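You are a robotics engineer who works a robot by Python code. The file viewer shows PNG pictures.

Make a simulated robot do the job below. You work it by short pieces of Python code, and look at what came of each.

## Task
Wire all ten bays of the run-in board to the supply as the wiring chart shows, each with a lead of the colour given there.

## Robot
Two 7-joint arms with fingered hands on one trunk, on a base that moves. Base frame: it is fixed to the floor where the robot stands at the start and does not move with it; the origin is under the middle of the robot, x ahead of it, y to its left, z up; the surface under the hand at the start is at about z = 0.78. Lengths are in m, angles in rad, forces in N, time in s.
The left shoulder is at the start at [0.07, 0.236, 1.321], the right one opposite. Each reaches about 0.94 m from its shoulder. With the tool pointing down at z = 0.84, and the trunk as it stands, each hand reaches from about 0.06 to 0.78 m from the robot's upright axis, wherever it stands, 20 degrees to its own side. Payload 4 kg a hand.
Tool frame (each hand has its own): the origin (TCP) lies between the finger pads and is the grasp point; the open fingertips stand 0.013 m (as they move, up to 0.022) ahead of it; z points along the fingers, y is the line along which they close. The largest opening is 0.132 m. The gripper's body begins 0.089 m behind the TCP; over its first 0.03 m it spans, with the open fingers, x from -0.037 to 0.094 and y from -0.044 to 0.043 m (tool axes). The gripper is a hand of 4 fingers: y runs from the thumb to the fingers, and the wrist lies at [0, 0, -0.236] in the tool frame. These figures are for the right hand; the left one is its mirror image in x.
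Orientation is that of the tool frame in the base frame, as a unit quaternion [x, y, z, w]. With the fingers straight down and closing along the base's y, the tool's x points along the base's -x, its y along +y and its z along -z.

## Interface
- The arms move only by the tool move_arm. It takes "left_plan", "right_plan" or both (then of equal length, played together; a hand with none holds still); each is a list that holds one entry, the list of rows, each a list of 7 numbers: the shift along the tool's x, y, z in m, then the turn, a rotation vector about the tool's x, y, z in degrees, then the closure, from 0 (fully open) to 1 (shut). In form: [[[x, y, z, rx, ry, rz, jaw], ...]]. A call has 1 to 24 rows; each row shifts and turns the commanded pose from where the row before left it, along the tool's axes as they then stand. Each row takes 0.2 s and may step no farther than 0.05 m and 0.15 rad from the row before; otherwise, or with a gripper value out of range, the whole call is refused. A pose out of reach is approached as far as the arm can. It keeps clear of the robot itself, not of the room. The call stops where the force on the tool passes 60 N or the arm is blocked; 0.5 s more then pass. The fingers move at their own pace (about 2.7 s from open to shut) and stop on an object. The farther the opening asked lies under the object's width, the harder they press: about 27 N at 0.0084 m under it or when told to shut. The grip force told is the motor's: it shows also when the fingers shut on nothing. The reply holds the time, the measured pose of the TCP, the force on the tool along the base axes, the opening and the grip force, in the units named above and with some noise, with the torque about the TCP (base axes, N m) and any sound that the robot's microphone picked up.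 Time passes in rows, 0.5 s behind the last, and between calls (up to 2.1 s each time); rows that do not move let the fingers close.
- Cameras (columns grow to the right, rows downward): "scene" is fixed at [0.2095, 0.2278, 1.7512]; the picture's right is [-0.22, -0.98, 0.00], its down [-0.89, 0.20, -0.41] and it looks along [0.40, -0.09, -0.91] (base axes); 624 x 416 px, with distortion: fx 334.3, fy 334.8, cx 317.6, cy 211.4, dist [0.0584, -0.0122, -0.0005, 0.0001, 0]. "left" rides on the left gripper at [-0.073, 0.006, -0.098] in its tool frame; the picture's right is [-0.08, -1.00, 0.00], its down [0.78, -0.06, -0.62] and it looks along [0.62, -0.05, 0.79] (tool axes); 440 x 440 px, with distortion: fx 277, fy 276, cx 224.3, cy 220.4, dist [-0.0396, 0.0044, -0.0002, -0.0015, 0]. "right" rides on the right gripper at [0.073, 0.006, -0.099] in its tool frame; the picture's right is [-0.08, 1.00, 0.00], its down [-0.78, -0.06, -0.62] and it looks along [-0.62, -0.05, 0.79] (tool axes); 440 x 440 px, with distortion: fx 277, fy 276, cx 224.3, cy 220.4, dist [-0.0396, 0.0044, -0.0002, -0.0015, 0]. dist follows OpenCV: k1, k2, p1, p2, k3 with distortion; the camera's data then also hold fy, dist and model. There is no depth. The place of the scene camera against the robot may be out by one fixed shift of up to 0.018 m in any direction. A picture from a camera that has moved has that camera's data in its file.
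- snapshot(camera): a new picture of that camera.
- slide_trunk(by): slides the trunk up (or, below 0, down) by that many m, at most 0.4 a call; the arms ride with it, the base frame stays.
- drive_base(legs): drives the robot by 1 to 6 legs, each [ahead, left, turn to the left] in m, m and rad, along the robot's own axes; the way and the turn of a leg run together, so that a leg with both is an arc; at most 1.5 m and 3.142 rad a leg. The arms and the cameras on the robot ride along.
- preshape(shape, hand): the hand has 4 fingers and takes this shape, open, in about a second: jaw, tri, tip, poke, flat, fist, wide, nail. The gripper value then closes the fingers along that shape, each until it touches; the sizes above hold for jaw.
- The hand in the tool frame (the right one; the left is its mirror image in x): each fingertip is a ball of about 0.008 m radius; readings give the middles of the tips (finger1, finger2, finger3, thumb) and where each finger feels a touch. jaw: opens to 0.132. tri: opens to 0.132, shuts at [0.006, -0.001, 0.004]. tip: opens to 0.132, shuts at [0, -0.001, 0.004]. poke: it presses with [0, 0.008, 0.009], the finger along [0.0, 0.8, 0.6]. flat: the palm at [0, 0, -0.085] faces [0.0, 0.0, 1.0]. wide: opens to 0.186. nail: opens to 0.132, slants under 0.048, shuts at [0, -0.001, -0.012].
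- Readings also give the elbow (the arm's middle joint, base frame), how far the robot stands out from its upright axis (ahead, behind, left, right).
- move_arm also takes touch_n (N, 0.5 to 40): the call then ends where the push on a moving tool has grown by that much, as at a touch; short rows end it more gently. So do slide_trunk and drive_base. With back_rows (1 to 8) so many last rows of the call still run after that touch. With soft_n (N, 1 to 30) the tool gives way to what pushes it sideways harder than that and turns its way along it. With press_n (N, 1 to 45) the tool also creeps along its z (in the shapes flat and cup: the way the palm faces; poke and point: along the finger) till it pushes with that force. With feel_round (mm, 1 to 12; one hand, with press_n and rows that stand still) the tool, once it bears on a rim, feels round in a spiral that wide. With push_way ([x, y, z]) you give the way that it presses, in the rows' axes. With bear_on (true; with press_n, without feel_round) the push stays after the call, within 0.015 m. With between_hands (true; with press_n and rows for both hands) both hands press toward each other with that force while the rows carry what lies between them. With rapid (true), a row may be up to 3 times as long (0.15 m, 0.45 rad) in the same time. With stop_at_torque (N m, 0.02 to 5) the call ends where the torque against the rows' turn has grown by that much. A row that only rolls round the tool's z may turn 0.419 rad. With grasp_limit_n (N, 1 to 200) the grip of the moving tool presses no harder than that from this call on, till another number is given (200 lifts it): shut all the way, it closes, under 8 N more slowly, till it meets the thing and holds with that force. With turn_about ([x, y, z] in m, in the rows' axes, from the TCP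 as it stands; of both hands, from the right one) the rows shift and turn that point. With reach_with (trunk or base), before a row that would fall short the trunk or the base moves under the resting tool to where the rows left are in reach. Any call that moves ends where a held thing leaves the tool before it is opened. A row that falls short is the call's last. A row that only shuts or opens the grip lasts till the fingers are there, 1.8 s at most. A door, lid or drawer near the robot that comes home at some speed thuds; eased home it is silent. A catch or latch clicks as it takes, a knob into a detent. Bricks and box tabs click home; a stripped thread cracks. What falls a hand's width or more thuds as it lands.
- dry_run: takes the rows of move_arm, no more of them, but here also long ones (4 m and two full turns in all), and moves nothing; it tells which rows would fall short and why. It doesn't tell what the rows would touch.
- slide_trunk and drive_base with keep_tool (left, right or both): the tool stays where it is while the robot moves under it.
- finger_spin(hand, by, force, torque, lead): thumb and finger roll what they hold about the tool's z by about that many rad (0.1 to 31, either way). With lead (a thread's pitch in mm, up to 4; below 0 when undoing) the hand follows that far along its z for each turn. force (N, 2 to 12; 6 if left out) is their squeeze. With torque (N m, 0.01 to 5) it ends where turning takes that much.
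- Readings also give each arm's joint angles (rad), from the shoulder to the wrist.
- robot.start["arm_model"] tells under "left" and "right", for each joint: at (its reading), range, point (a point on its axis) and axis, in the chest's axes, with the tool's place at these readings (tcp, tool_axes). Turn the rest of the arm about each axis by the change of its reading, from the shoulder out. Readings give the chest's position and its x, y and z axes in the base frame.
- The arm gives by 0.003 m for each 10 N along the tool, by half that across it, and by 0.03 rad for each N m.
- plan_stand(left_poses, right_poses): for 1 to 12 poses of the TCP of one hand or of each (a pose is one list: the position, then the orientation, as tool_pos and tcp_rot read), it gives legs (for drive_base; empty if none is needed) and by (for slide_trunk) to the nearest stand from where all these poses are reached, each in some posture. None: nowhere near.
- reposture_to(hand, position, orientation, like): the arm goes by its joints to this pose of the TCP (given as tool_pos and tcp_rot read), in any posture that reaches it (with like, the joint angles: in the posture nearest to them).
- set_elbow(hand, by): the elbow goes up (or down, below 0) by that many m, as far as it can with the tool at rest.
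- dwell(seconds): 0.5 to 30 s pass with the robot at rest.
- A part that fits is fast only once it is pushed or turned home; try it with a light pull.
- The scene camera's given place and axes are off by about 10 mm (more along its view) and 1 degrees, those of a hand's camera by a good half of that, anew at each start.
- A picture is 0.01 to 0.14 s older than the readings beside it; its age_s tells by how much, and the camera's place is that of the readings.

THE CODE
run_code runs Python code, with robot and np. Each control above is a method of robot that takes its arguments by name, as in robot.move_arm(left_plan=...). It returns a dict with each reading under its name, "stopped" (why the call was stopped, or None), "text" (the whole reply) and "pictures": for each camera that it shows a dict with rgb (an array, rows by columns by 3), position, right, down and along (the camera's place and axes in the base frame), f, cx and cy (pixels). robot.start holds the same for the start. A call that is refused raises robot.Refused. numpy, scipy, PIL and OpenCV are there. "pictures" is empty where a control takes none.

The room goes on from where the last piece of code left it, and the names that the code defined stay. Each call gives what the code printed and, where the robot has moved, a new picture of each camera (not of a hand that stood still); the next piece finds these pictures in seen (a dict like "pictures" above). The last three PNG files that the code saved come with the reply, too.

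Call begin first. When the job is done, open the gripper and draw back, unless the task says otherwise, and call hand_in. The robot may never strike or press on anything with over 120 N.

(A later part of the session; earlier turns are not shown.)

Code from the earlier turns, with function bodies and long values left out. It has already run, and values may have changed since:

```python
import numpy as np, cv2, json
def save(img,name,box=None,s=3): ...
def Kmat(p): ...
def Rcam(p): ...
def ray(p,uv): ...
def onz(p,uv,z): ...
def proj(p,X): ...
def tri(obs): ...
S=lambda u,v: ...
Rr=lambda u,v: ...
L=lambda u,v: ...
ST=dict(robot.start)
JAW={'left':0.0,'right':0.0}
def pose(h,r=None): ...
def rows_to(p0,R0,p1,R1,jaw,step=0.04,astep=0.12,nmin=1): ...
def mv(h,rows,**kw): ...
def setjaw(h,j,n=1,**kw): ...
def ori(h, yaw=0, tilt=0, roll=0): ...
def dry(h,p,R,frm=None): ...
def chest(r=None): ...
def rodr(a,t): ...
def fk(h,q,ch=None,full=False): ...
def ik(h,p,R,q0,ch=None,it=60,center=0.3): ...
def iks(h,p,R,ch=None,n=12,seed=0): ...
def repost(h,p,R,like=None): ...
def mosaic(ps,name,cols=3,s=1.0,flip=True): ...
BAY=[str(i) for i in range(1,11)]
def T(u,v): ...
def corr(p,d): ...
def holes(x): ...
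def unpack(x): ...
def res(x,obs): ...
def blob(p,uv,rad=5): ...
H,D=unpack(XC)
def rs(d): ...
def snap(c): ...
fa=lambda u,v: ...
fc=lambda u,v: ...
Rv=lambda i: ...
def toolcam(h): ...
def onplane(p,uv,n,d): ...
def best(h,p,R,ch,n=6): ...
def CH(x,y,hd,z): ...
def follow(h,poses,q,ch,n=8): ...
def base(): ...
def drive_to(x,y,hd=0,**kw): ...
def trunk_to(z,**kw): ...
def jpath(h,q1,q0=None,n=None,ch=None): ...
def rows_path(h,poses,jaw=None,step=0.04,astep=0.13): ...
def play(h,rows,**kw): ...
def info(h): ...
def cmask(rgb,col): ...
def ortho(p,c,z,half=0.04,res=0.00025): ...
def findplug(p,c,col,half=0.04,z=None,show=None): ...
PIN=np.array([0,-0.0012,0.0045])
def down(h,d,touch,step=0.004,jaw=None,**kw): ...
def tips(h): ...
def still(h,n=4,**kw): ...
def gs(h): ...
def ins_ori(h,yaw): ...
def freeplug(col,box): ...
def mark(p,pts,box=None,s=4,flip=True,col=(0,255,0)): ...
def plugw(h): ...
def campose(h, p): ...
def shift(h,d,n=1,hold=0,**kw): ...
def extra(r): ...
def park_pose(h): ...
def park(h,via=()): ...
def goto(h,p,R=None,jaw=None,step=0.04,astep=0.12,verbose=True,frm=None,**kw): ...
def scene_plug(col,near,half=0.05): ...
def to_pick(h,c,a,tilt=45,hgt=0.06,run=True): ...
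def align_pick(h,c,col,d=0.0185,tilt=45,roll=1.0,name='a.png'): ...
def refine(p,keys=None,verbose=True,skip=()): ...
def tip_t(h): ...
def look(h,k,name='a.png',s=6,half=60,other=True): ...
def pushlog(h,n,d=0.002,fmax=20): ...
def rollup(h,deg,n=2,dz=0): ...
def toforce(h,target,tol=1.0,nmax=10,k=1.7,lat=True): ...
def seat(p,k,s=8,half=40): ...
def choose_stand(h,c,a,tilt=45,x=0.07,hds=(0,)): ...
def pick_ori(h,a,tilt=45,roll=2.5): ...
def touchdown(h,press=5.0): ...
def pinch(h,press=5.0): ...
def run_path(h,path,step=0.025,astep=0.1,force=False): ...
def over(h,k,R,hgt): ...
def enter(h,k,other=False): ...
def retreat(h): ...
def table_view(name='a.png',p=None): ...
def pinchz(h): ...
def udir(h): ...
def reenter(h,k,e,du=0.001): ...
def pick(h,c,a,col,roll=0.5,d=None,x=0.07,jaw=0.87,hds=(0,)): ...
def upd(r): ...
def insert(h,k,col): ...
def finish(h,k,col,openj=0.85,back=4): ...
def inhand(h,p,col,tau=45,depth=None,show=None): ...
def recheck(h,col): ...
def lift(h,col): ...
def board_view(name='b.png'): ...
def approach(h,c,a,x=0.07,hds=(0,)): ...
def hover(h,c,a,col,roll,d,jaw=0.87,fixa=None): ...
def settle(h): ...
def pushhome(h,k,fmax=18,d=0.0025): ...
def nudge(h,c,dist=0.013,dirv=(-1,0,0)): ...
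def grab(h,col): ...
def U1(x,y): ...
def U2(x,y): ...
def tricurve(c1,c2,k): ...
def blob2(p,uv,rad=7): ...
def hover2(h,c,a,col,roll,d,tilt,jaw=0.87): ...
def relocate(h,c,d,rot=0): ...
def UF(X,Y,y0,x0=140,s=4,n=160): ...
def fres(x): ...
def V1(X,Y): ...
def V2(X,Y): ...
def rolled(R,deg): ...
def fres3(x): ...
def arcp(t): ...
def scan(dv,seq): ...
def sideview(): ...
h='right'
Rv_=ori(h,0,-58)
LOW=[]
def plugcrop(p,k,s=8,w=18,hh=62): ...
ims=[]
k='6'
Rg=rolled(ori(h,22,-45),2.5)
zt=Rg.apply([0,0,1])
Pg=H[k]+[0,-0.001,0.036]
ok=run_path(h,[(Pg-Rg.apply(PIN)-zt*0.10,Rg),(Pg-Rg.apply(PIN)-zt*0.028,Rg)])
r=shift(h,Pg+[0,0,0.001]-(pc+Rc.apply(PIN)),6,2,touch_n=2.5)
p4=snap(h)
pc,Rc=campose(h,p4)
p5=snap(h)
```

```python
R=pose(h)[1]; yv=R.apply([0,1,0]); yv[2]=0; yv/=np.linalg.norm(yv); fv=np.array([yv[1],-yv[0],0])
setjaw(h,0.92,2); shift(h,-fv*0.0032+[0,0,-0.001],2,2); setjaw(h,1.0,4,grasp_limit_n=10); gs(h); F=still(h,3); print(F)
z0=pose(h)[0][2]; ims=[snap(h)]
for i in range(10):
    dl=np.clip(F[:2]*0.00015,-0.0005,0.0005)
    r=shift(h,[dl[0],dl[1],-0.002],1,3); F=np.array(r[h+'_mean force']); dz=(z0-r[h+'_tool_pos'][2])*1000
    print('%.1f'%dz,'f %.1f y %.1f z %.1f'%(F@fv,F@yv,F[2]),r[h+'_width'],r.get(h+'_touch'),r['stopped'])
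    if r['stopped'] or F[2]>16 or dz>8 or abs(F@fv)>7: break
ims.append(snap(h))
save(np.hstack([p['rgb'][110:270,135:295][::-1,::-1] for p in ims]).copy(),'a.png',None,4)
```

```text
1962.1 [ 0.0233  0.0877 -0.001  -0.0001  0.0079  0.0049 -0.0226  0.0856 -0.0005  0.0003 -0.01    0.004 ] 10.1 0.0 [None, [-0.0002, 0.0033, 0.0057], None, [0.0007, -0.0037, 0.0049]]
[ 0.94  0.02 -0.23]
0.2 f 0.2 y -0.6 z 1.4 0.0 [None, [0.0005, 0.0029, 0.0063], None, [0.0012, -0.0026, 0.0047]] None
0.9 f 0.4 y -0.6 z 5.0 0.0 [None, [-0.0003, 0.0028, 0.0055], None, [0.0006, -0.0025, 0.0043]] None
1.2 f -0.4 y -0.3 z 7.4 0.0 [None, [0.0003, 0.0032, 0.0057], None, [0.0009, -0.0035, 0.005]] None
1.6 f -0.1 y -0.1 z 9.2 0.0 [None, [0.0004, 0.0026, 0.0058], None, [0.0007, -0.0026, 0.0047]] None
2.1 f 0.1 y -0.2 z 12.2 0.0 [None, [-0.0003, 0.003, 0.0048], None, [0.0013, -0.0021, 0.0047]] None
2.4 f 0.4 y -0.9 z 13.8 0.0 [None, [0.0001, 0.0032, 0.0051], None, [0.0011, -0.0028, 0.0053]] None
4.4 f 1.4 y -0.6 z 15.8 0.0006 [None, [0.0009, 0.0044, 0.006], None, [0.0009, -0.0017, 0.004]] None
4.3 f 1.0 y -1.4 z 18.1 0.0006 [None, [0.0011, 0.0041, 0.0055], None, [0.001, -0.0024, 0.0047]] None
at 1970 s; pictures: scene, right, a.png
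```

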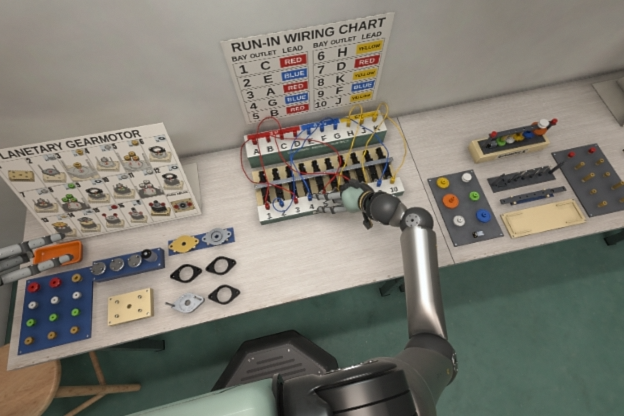

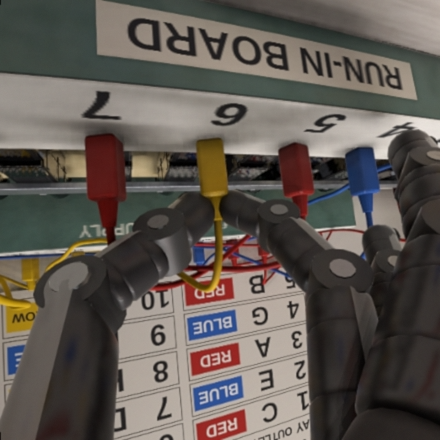

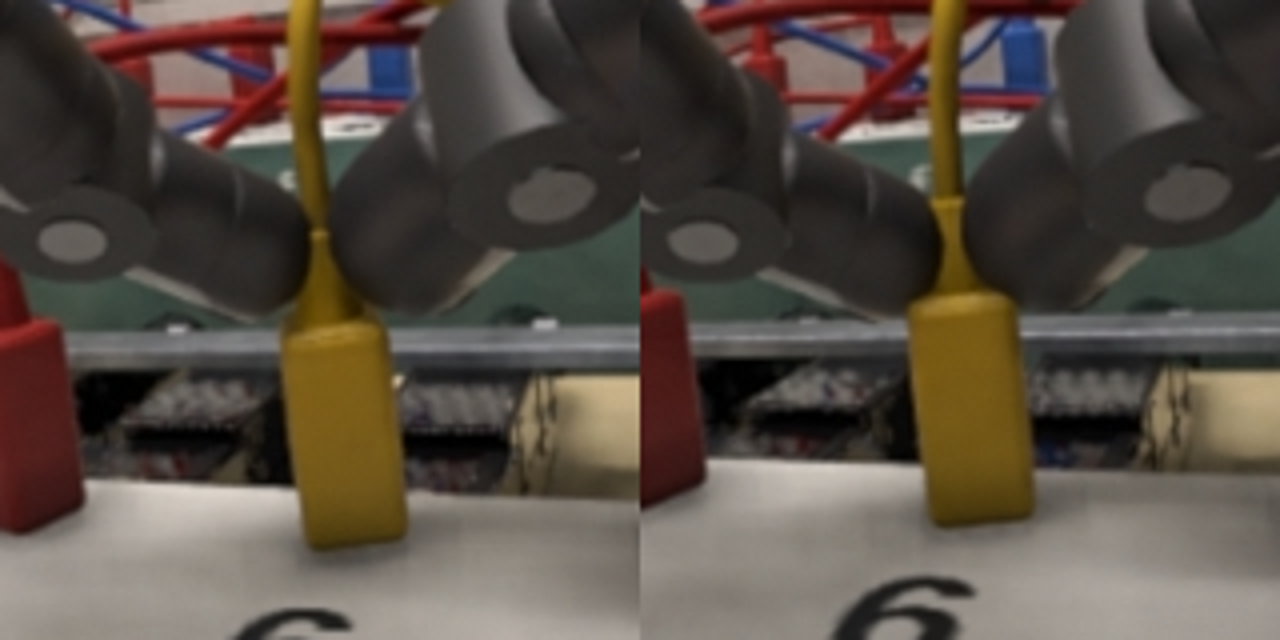

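```python
for i in range(3):
    dl=np.clip(F[:2]*0.00015,-0.0005,0.0005)
    r=shift(h,[dl[0],dl[1],-0.002],1,3); F=np.array(r[h+'_mean force']); dz=(z0-r[h+'_tool_pos'][2])*1000
    print('%.1f'%dz,'f %.1f y %.1f z %.1f'%(F@fv,F@yv,F[2]),r[h+'_width'],r.get(h+'_touch'),r['stopped'])
    if r['stopped'] or F[2]>22 or dz>8 or abs(F@fv)>7: break
toforce(h,2.0,1.5); setjaw(h,0.87,3)
r=mv(h,[[0,0,-0.006,0,0,0,JAW[h]]]*5+[[0,0,0,0,0,0,JAW[h]]]*3,touch_n=2.5); print(r['stopped'],r[h+'_mean force'])
p6=snap(h); save(mark(p6,[H[kk]+[0,0,z] for kk in '567' for z in (0,0.025)],(120,100,320,300),4),'a.png',None,1)
```

```text
4.8 f 0.1 y -0.6 z 20.6 0.001 [None, [0.0014, 0.0054, 0.0068], None, [0.0008, -0.0025, 0.0046]] None
6.5 f 0.5 y -0.3 z 23.7 0.0011 [None, [0.0012, 0.005, 0.0057], None, [0.0018, -0.0029, 0.0051]] None
toforce 2.0 [(0.8492, np.float64(16.1)), (0.8505, np.float64(9.0)), (0.851, np.float64(5.8)), (0.8514, np.float64(3.0))] [ 1.8  -1.11  2.99]
None [-0.04, -0.04, 0.16]
at 1980 s; pictures: scene, right, a.png
```

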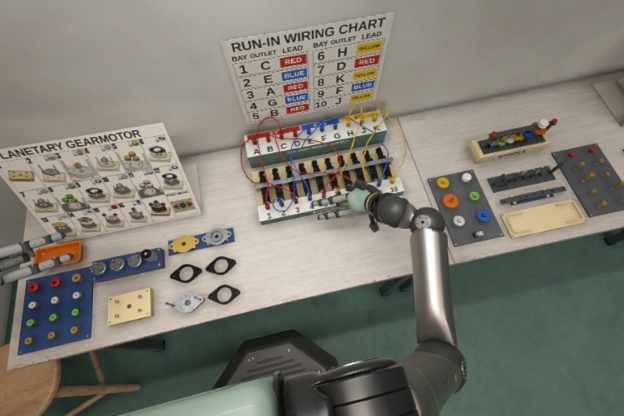

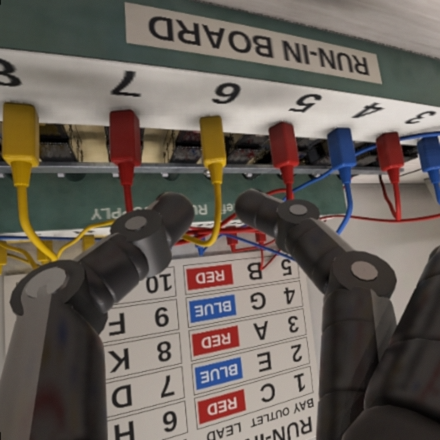

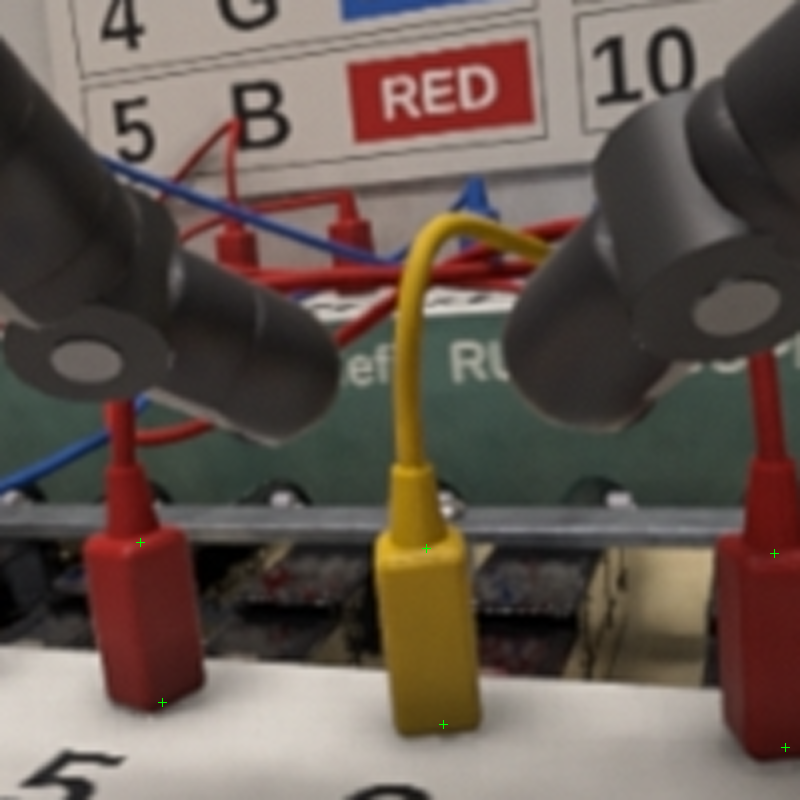

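```python
p,R=pose(h); run_path(h,[(p+[-0.04,-0.01,0.04],R),(np.array([0.53,0.04,0.96]),ori(h,5,-50))]); setjaw(h,0.2,2)
drive_to(0.06,0.33,keep_tool=h)
LOW=[]
ok=run_path(h,[(np.array([0.54,-0.04,0.93]),Rv_),(np.array([0.565,-0.06,0.842]),Rv_)]); print(tips(h))
if ok:
    for y in (-0.06,0.05,0.135,0.245):
        if not run_path(h,[(np.array([0.565,y,0.842]),Rv_)]): break
        still(h,3); LOW.append(snap(h)); print(LOW[-1]['position'],ST[h+'_mean force'])
def strip(p,ya,yb,z0=0.806,z1=0.858,x=0.638,res=0.00018):
    ys=np.arange(ya,yb,-res); zs=np.arange(z1,z0,-res); X=np.stack([np.full((len(zs),len(ys)),x),np.tile(ys,(len(zs),1)),np.tile(zs[:,None],(1,len(ys)))],-1)
    uv=proj(p,X.reshape(-1,3)).reshape(len(zs),len(ys),2).astype(np.float32); return cv2.remap(p['rgb'],uv[...,0],uv[...,1],cv2.INTER_CUBIC)
save(np.vstack([strip(p,p['position'][1]+0.105,p['position'][1]-0.105)[:,:1160] for p in LOW[::-1]]),'a.png',None,1)
```

```text
right [0.5302, 0.038, 0.9597] q [-0.407, 0.422, 0.609, 2.222, -1.052, -0.641, -0.602] el [0.0306, 0.0458, 1.0385] F [0.0, -0.6, 0.0] w 0.0172 grip 0.1
base [0.0606, 0.3316, -0.001] None
right [0.5671, -0.0585, 0.8416] q [-0.386, 0.143, 0.419, 1.887, -0.496, -0.452, -1.276] el [0.0279, 0.0314, 1.0028] F [0.5, 0.4, 0.3] w 0.1036 grip 0.1
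[[ 0.5439  0.0439  0.8289]
 [ 0.5718  0.0022  0.8383]
 [ 0.5683  0.0449  0.868 ]
 [ 0.57   -0.1212  0.8402]]
right [0.5632, -0.0609, 0.8417] q [-0.396, 0.136, 0.422, 1.894, -0.483, -0.445, -1.283] el [0.0209, 0.0344, 1.0059] F [-0.2, 0.0, -0.5] w 0.1036 grip 0.0
[ 0.4482 -0.0522  0.8305] [-0.14, 0.16, 0.18]
right [0.5656, 0.0494, 0.845] q [-0.429, -0.068, 0.216, 2.004, -0.237, -0.555, -1.538] el [0.0144, 0.1091, 1.0053] F [-0.3, 0.4, 0.2] w 0.1036 grip 0.0
[0.4491 0.0572 0.8343] [0.04, 0.31, -0.3]
right [0.5628, 0.1359, 0.8396] q [-0.463, -0.133, -0.028, 1.995, 0.035, -0.515, -1.717] el [0.0037, 0.1429, 1.0121] F [-0.8, 0.7, 0.0] w 0.1036 grip 0.0
[0.4463 0.1415 0.8303] [0.16, 0.11, 0.35]
right [0.5648, 0.2446, 0.8427] q [-0.387, -0.106, -0.429, 1.901, 0.496, -0.461, -1.831] el [0.0245, 0.1464, 1.0019] F [-0.3, 0.1, -0.8] w 0.1036 grip 0.1
[0.4471 0.2522 0.8321] [0.1, 0.03, -0.02]
at 1997 s; pictures: scene, right, left, a.png
```

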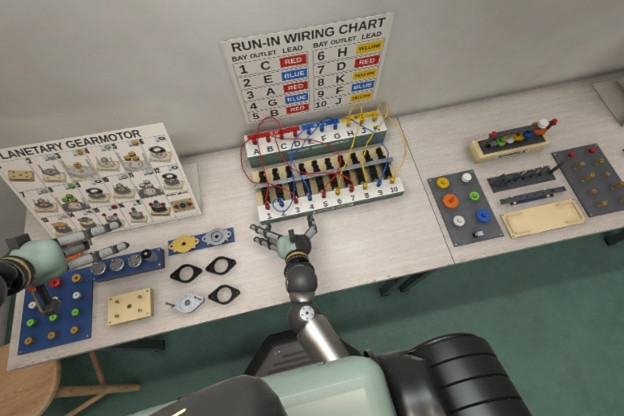

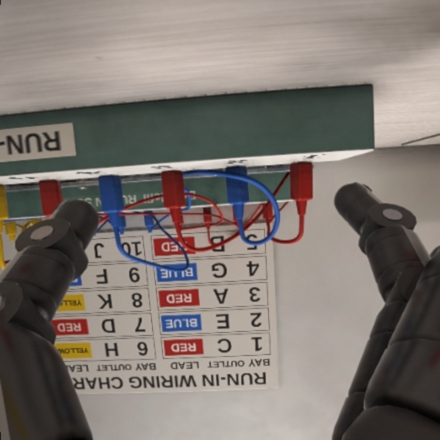

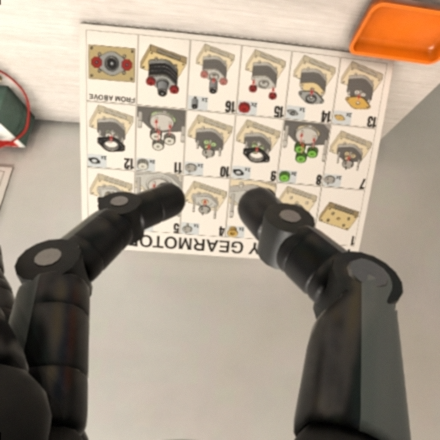

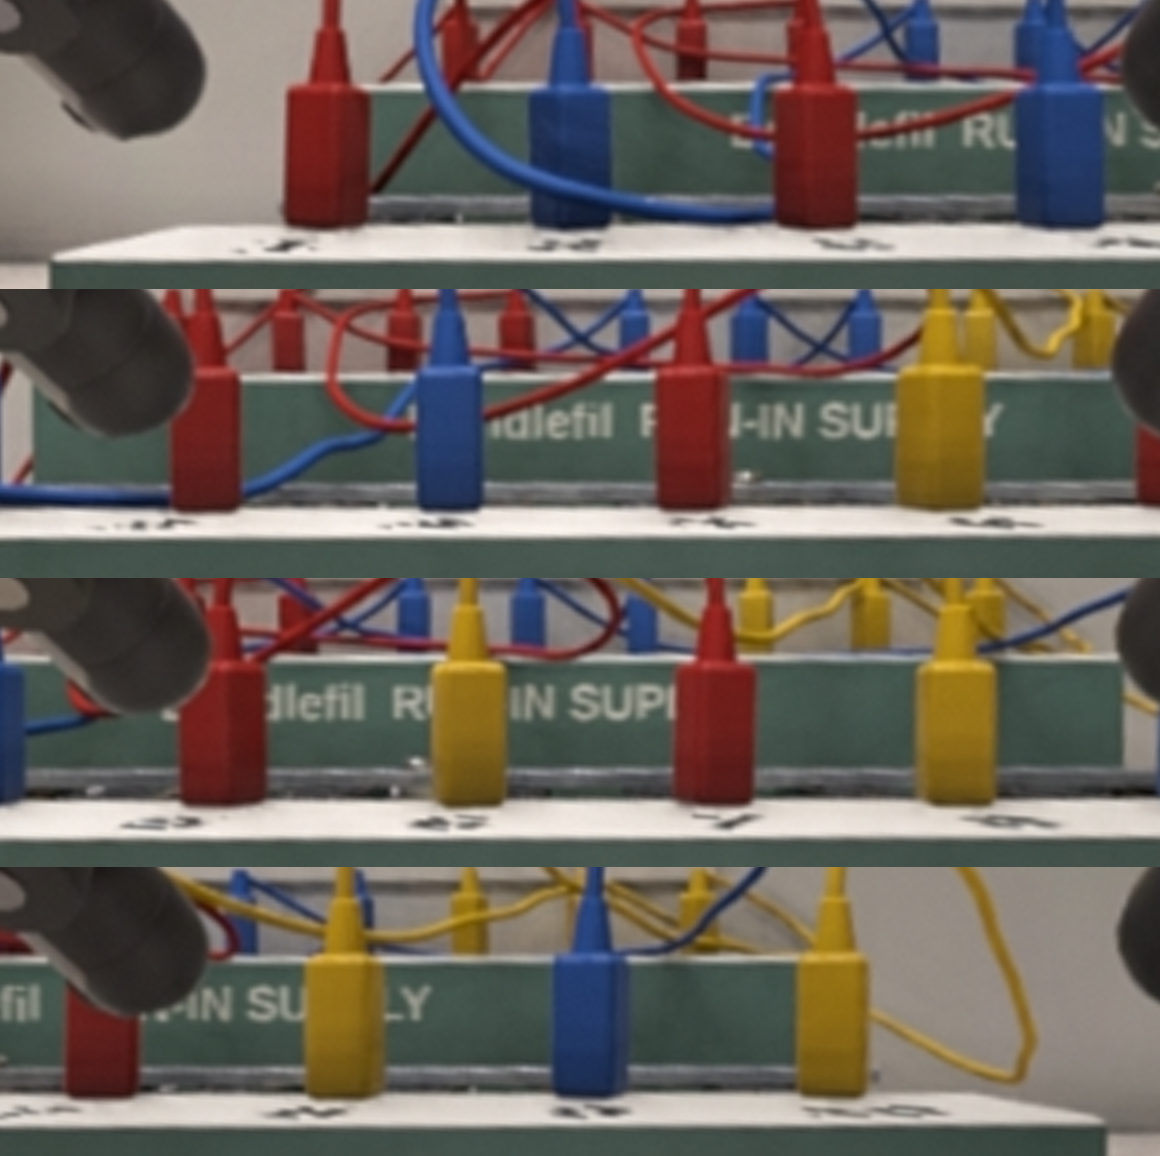

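```python
run_path(h,[(np.array([0.56,0.2,0.92]),Rv_),(np.array([0.57,0.10,0.93]),Rv_)]); still(h,3); FAR=snap(h)
HI=[]
ok=run_path(h,[(np.array([0.60,0.05,1.02]),Rv_),(np.array([0.72,-0.03,1.01]),Rv_)])
if ok:
    for y in (-0.03,0.10,0.22):
        if not run_path(h,[(np.array([0.72,y,1.01]),Rv_)]): break
        still(h,3); HI.append(snap(h)); print(HI[-1]['position'],ST[h+'_mean force'])
save(strip(FAR,0.33,-0.13,0.835,0.905,0.853,0.00033),'b.png',None,1)
save(np.vstack([strip(p,p['position'][1]+0.12,p['position'][1]-0.12,0.83,0.90,0.853,0.0002)[:,:1195] for p in HI[::-1]]),'a.png',None,1)
```

```text
right [0.5714, 0.1005, 0.9303] q [-0.415, 0.159, -0.127, 2.234, 0.154, -0.799, -1.508] el [0.0184, 0.0451, 1.0036] F [1.0, 0.3, 0.8] w 0.1036 grip 0.1
right [0.7207, -0.032, 1.0105] q [0.105, 0.375, 0.22, 1.906, -0.672, -0.89, -0.852] el [0.1976, -0.0396, 1.0171] F [0.5, -0.6, 0.5] w 0.1036 grip 0.1
right [0.7213, -0.028, 1.0096] q [0.105, 0.375, 0.218, 1.908, -0.677, -0.888, -0.852] el [0.1944, -0.0394, 1.0141] F [-0.3, -0.3, 0.5] w 0.1036 grip 0.1
[ 0.6041 -0.0222  0.9991] [0.02, 0.12, 0.13]
right [0.7183, 0.102, 1.011] q [0.131, 0.361, -0.234, 2.005, -0.08, -1.072, -1.07] el [0.2015, -0.023, 1.0104] F [-0.3, -1.0, -0.4] w 0.1036 grip 0.0
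[0.6039 0.108  0.9998] [-0.04, -0.23, 0.22]
right [0.7199, 0.2184, 1.0097] q [0.394, 0.396, -0.819, 1.925, 0.569, -1.168, -1.237] el [0.2776, -0.0169, 1.0345] F [0.2, 1.2, 0.6] w 0.1036 grip 0.0
[0.6022 0.2265 1.0004] [0.15, 0.0, 0.16]
at 2008 s; pictures: scene, right, b.png, a.png
```

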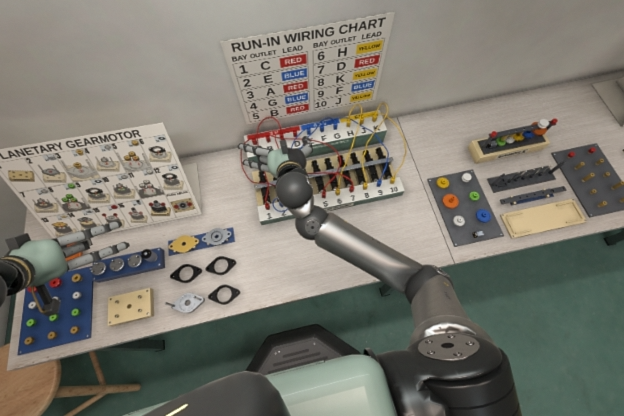

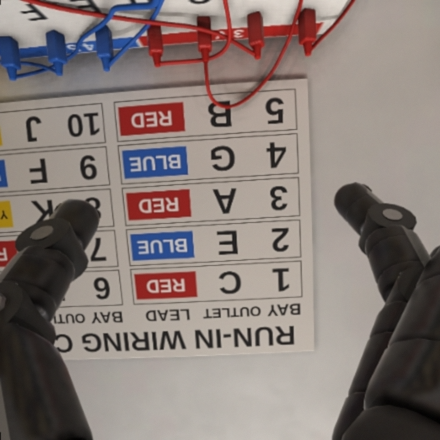

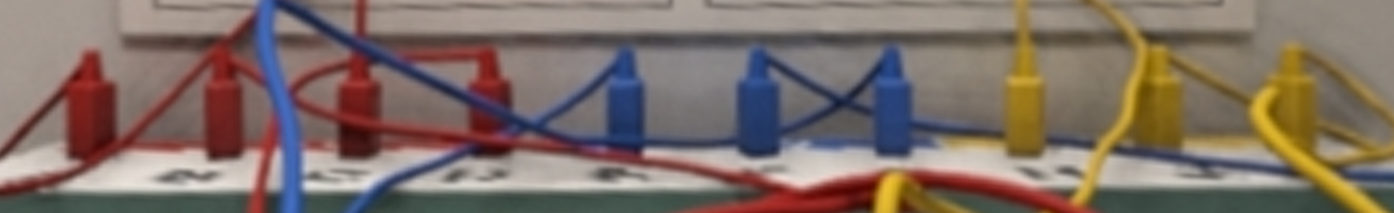

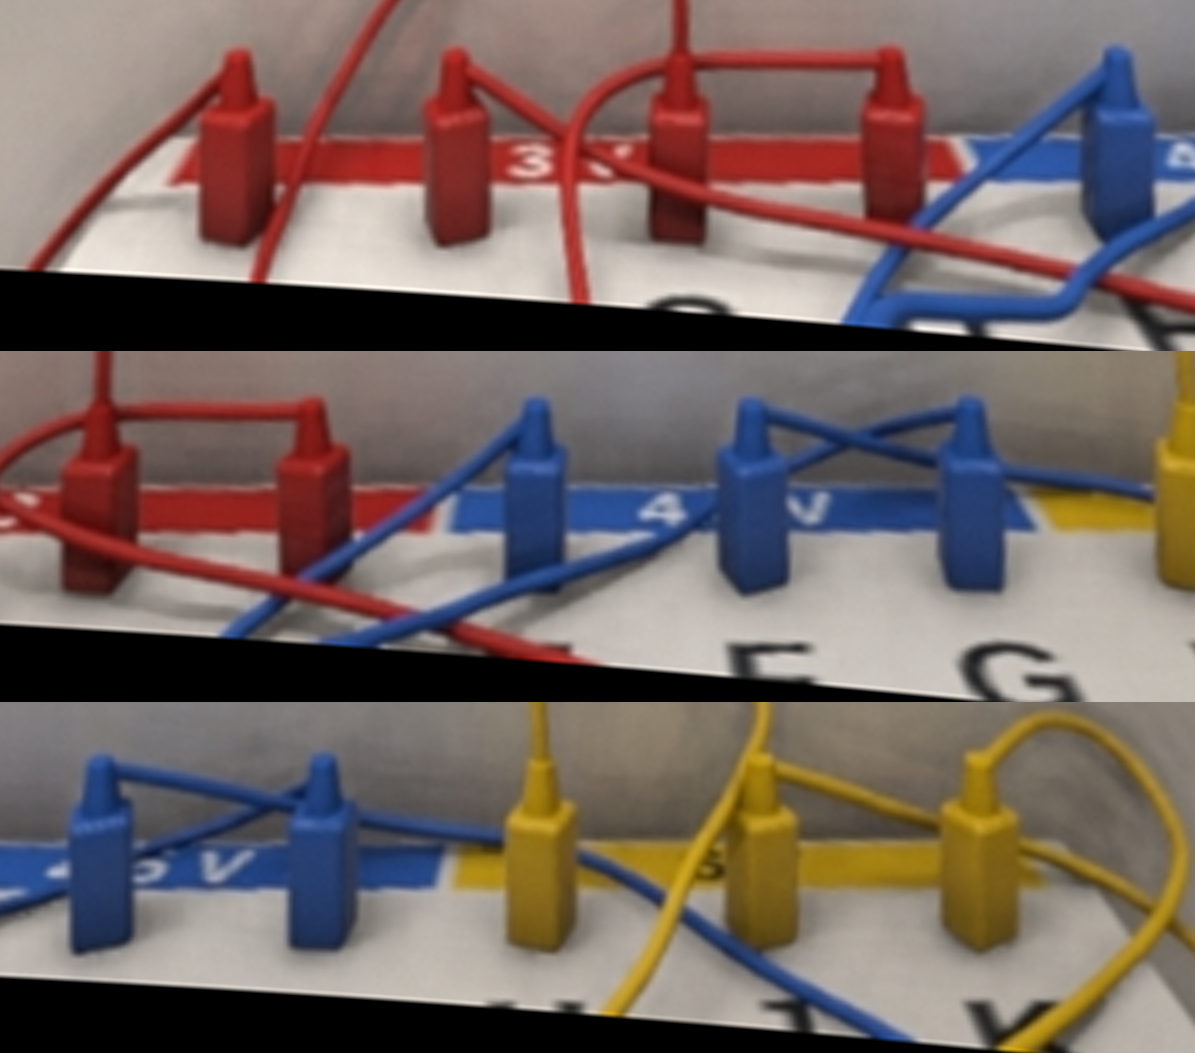

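```python
run_path(h,[(np.array([0.66,0.10,1.06]),Rv_)]); park(h)
drive_to(-0.02,0.12)
setjaw('right',0.0,2); setjaw('left',0.0,2); upd(robot.dwell(seconds=2.0))
p=snap('scene'); s0=robot.start['pictures']['scene']['rgb']
save(np.vstack([s0,p['rgb']]),'a.png',None,1.6)
save(p['rgb'][5:235,205:425],'b.png',None,5)
print(ST['left_tool_pos'],ST['right_tool_pos'],ST['left_width'],ST['right_width'],ST.get('stops so far'))
```

```text
right [0.6595, 0.102, 1.0612] q [0.007, 0.204, -0.07, 2.258, -0.159, -1.23, -1.206] el [0.1643, 0.0254, 0.9922] F [0.6, 0.7, 0.6] w 0.1036 grip 0.2
right [0.5307, -0.0312, 1.0786] q [0.937, 1.52, -0.857, 2.431, -1.248, -0.428, 0.826] el [0.1749, -0.2497, 1.3242] F [0.8, 0.4, 0.8] w 0.1036 grip 0.1
base [-0.0198, 0.1232, 0.004] None
[0.4446, 0.4799, 1.0797] [0.4508, -0.2368, 1.0798] 0.1321 0.1321 1
at 2022 s; pictures: scene, right, left, a.png, b.png
```

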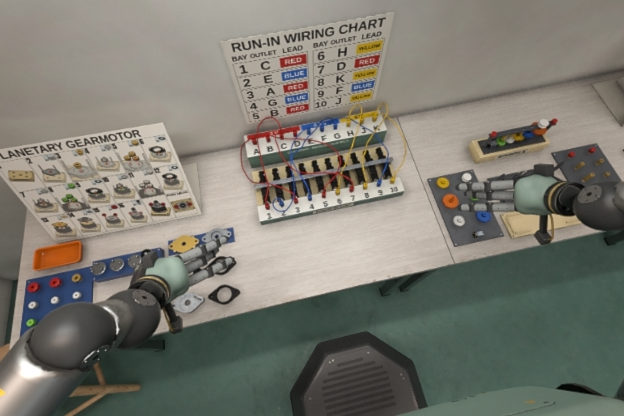

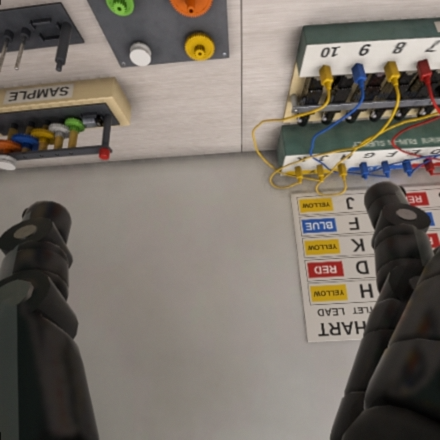

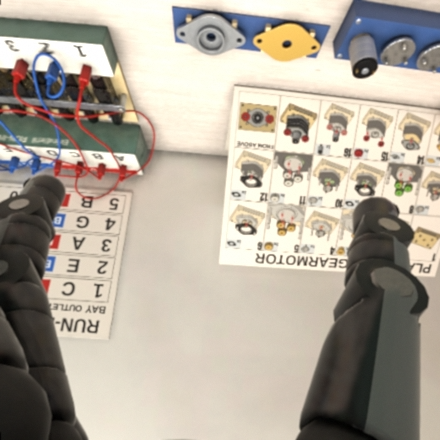

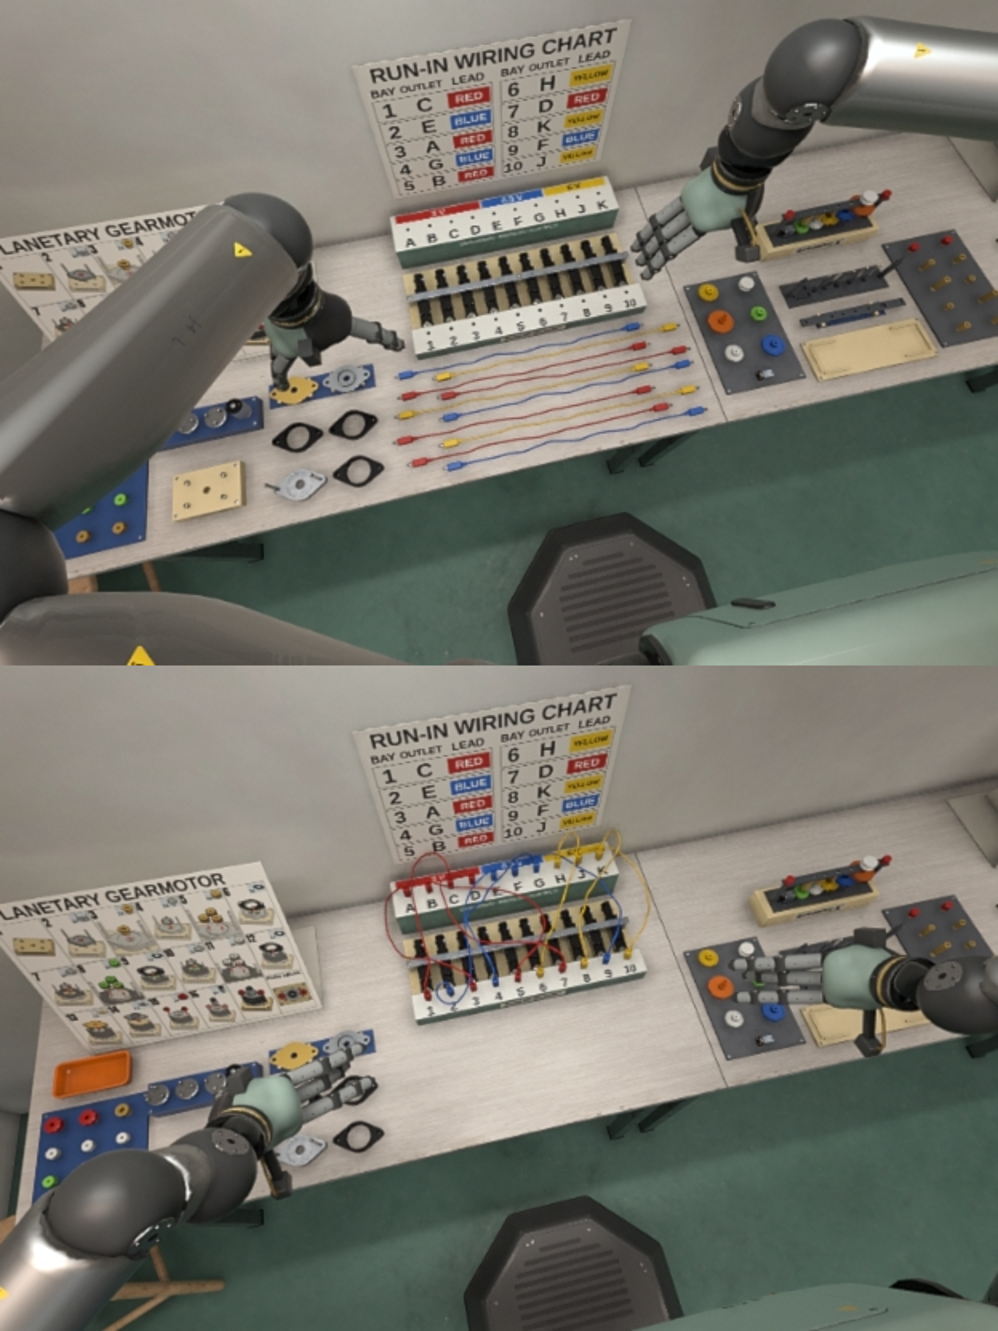

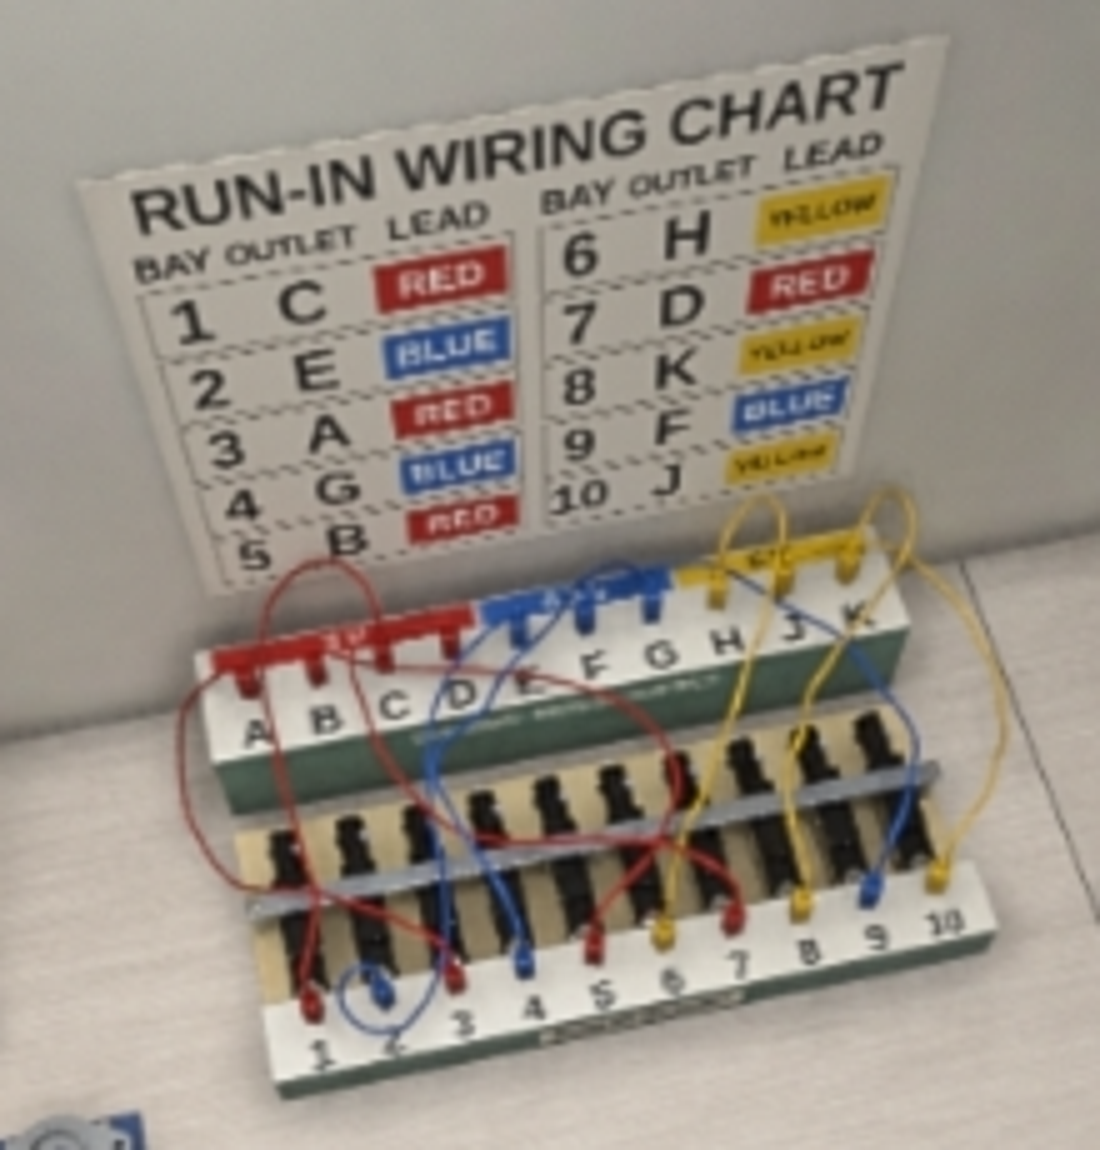

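Request:
hand_in()

```text
Handed in.
```

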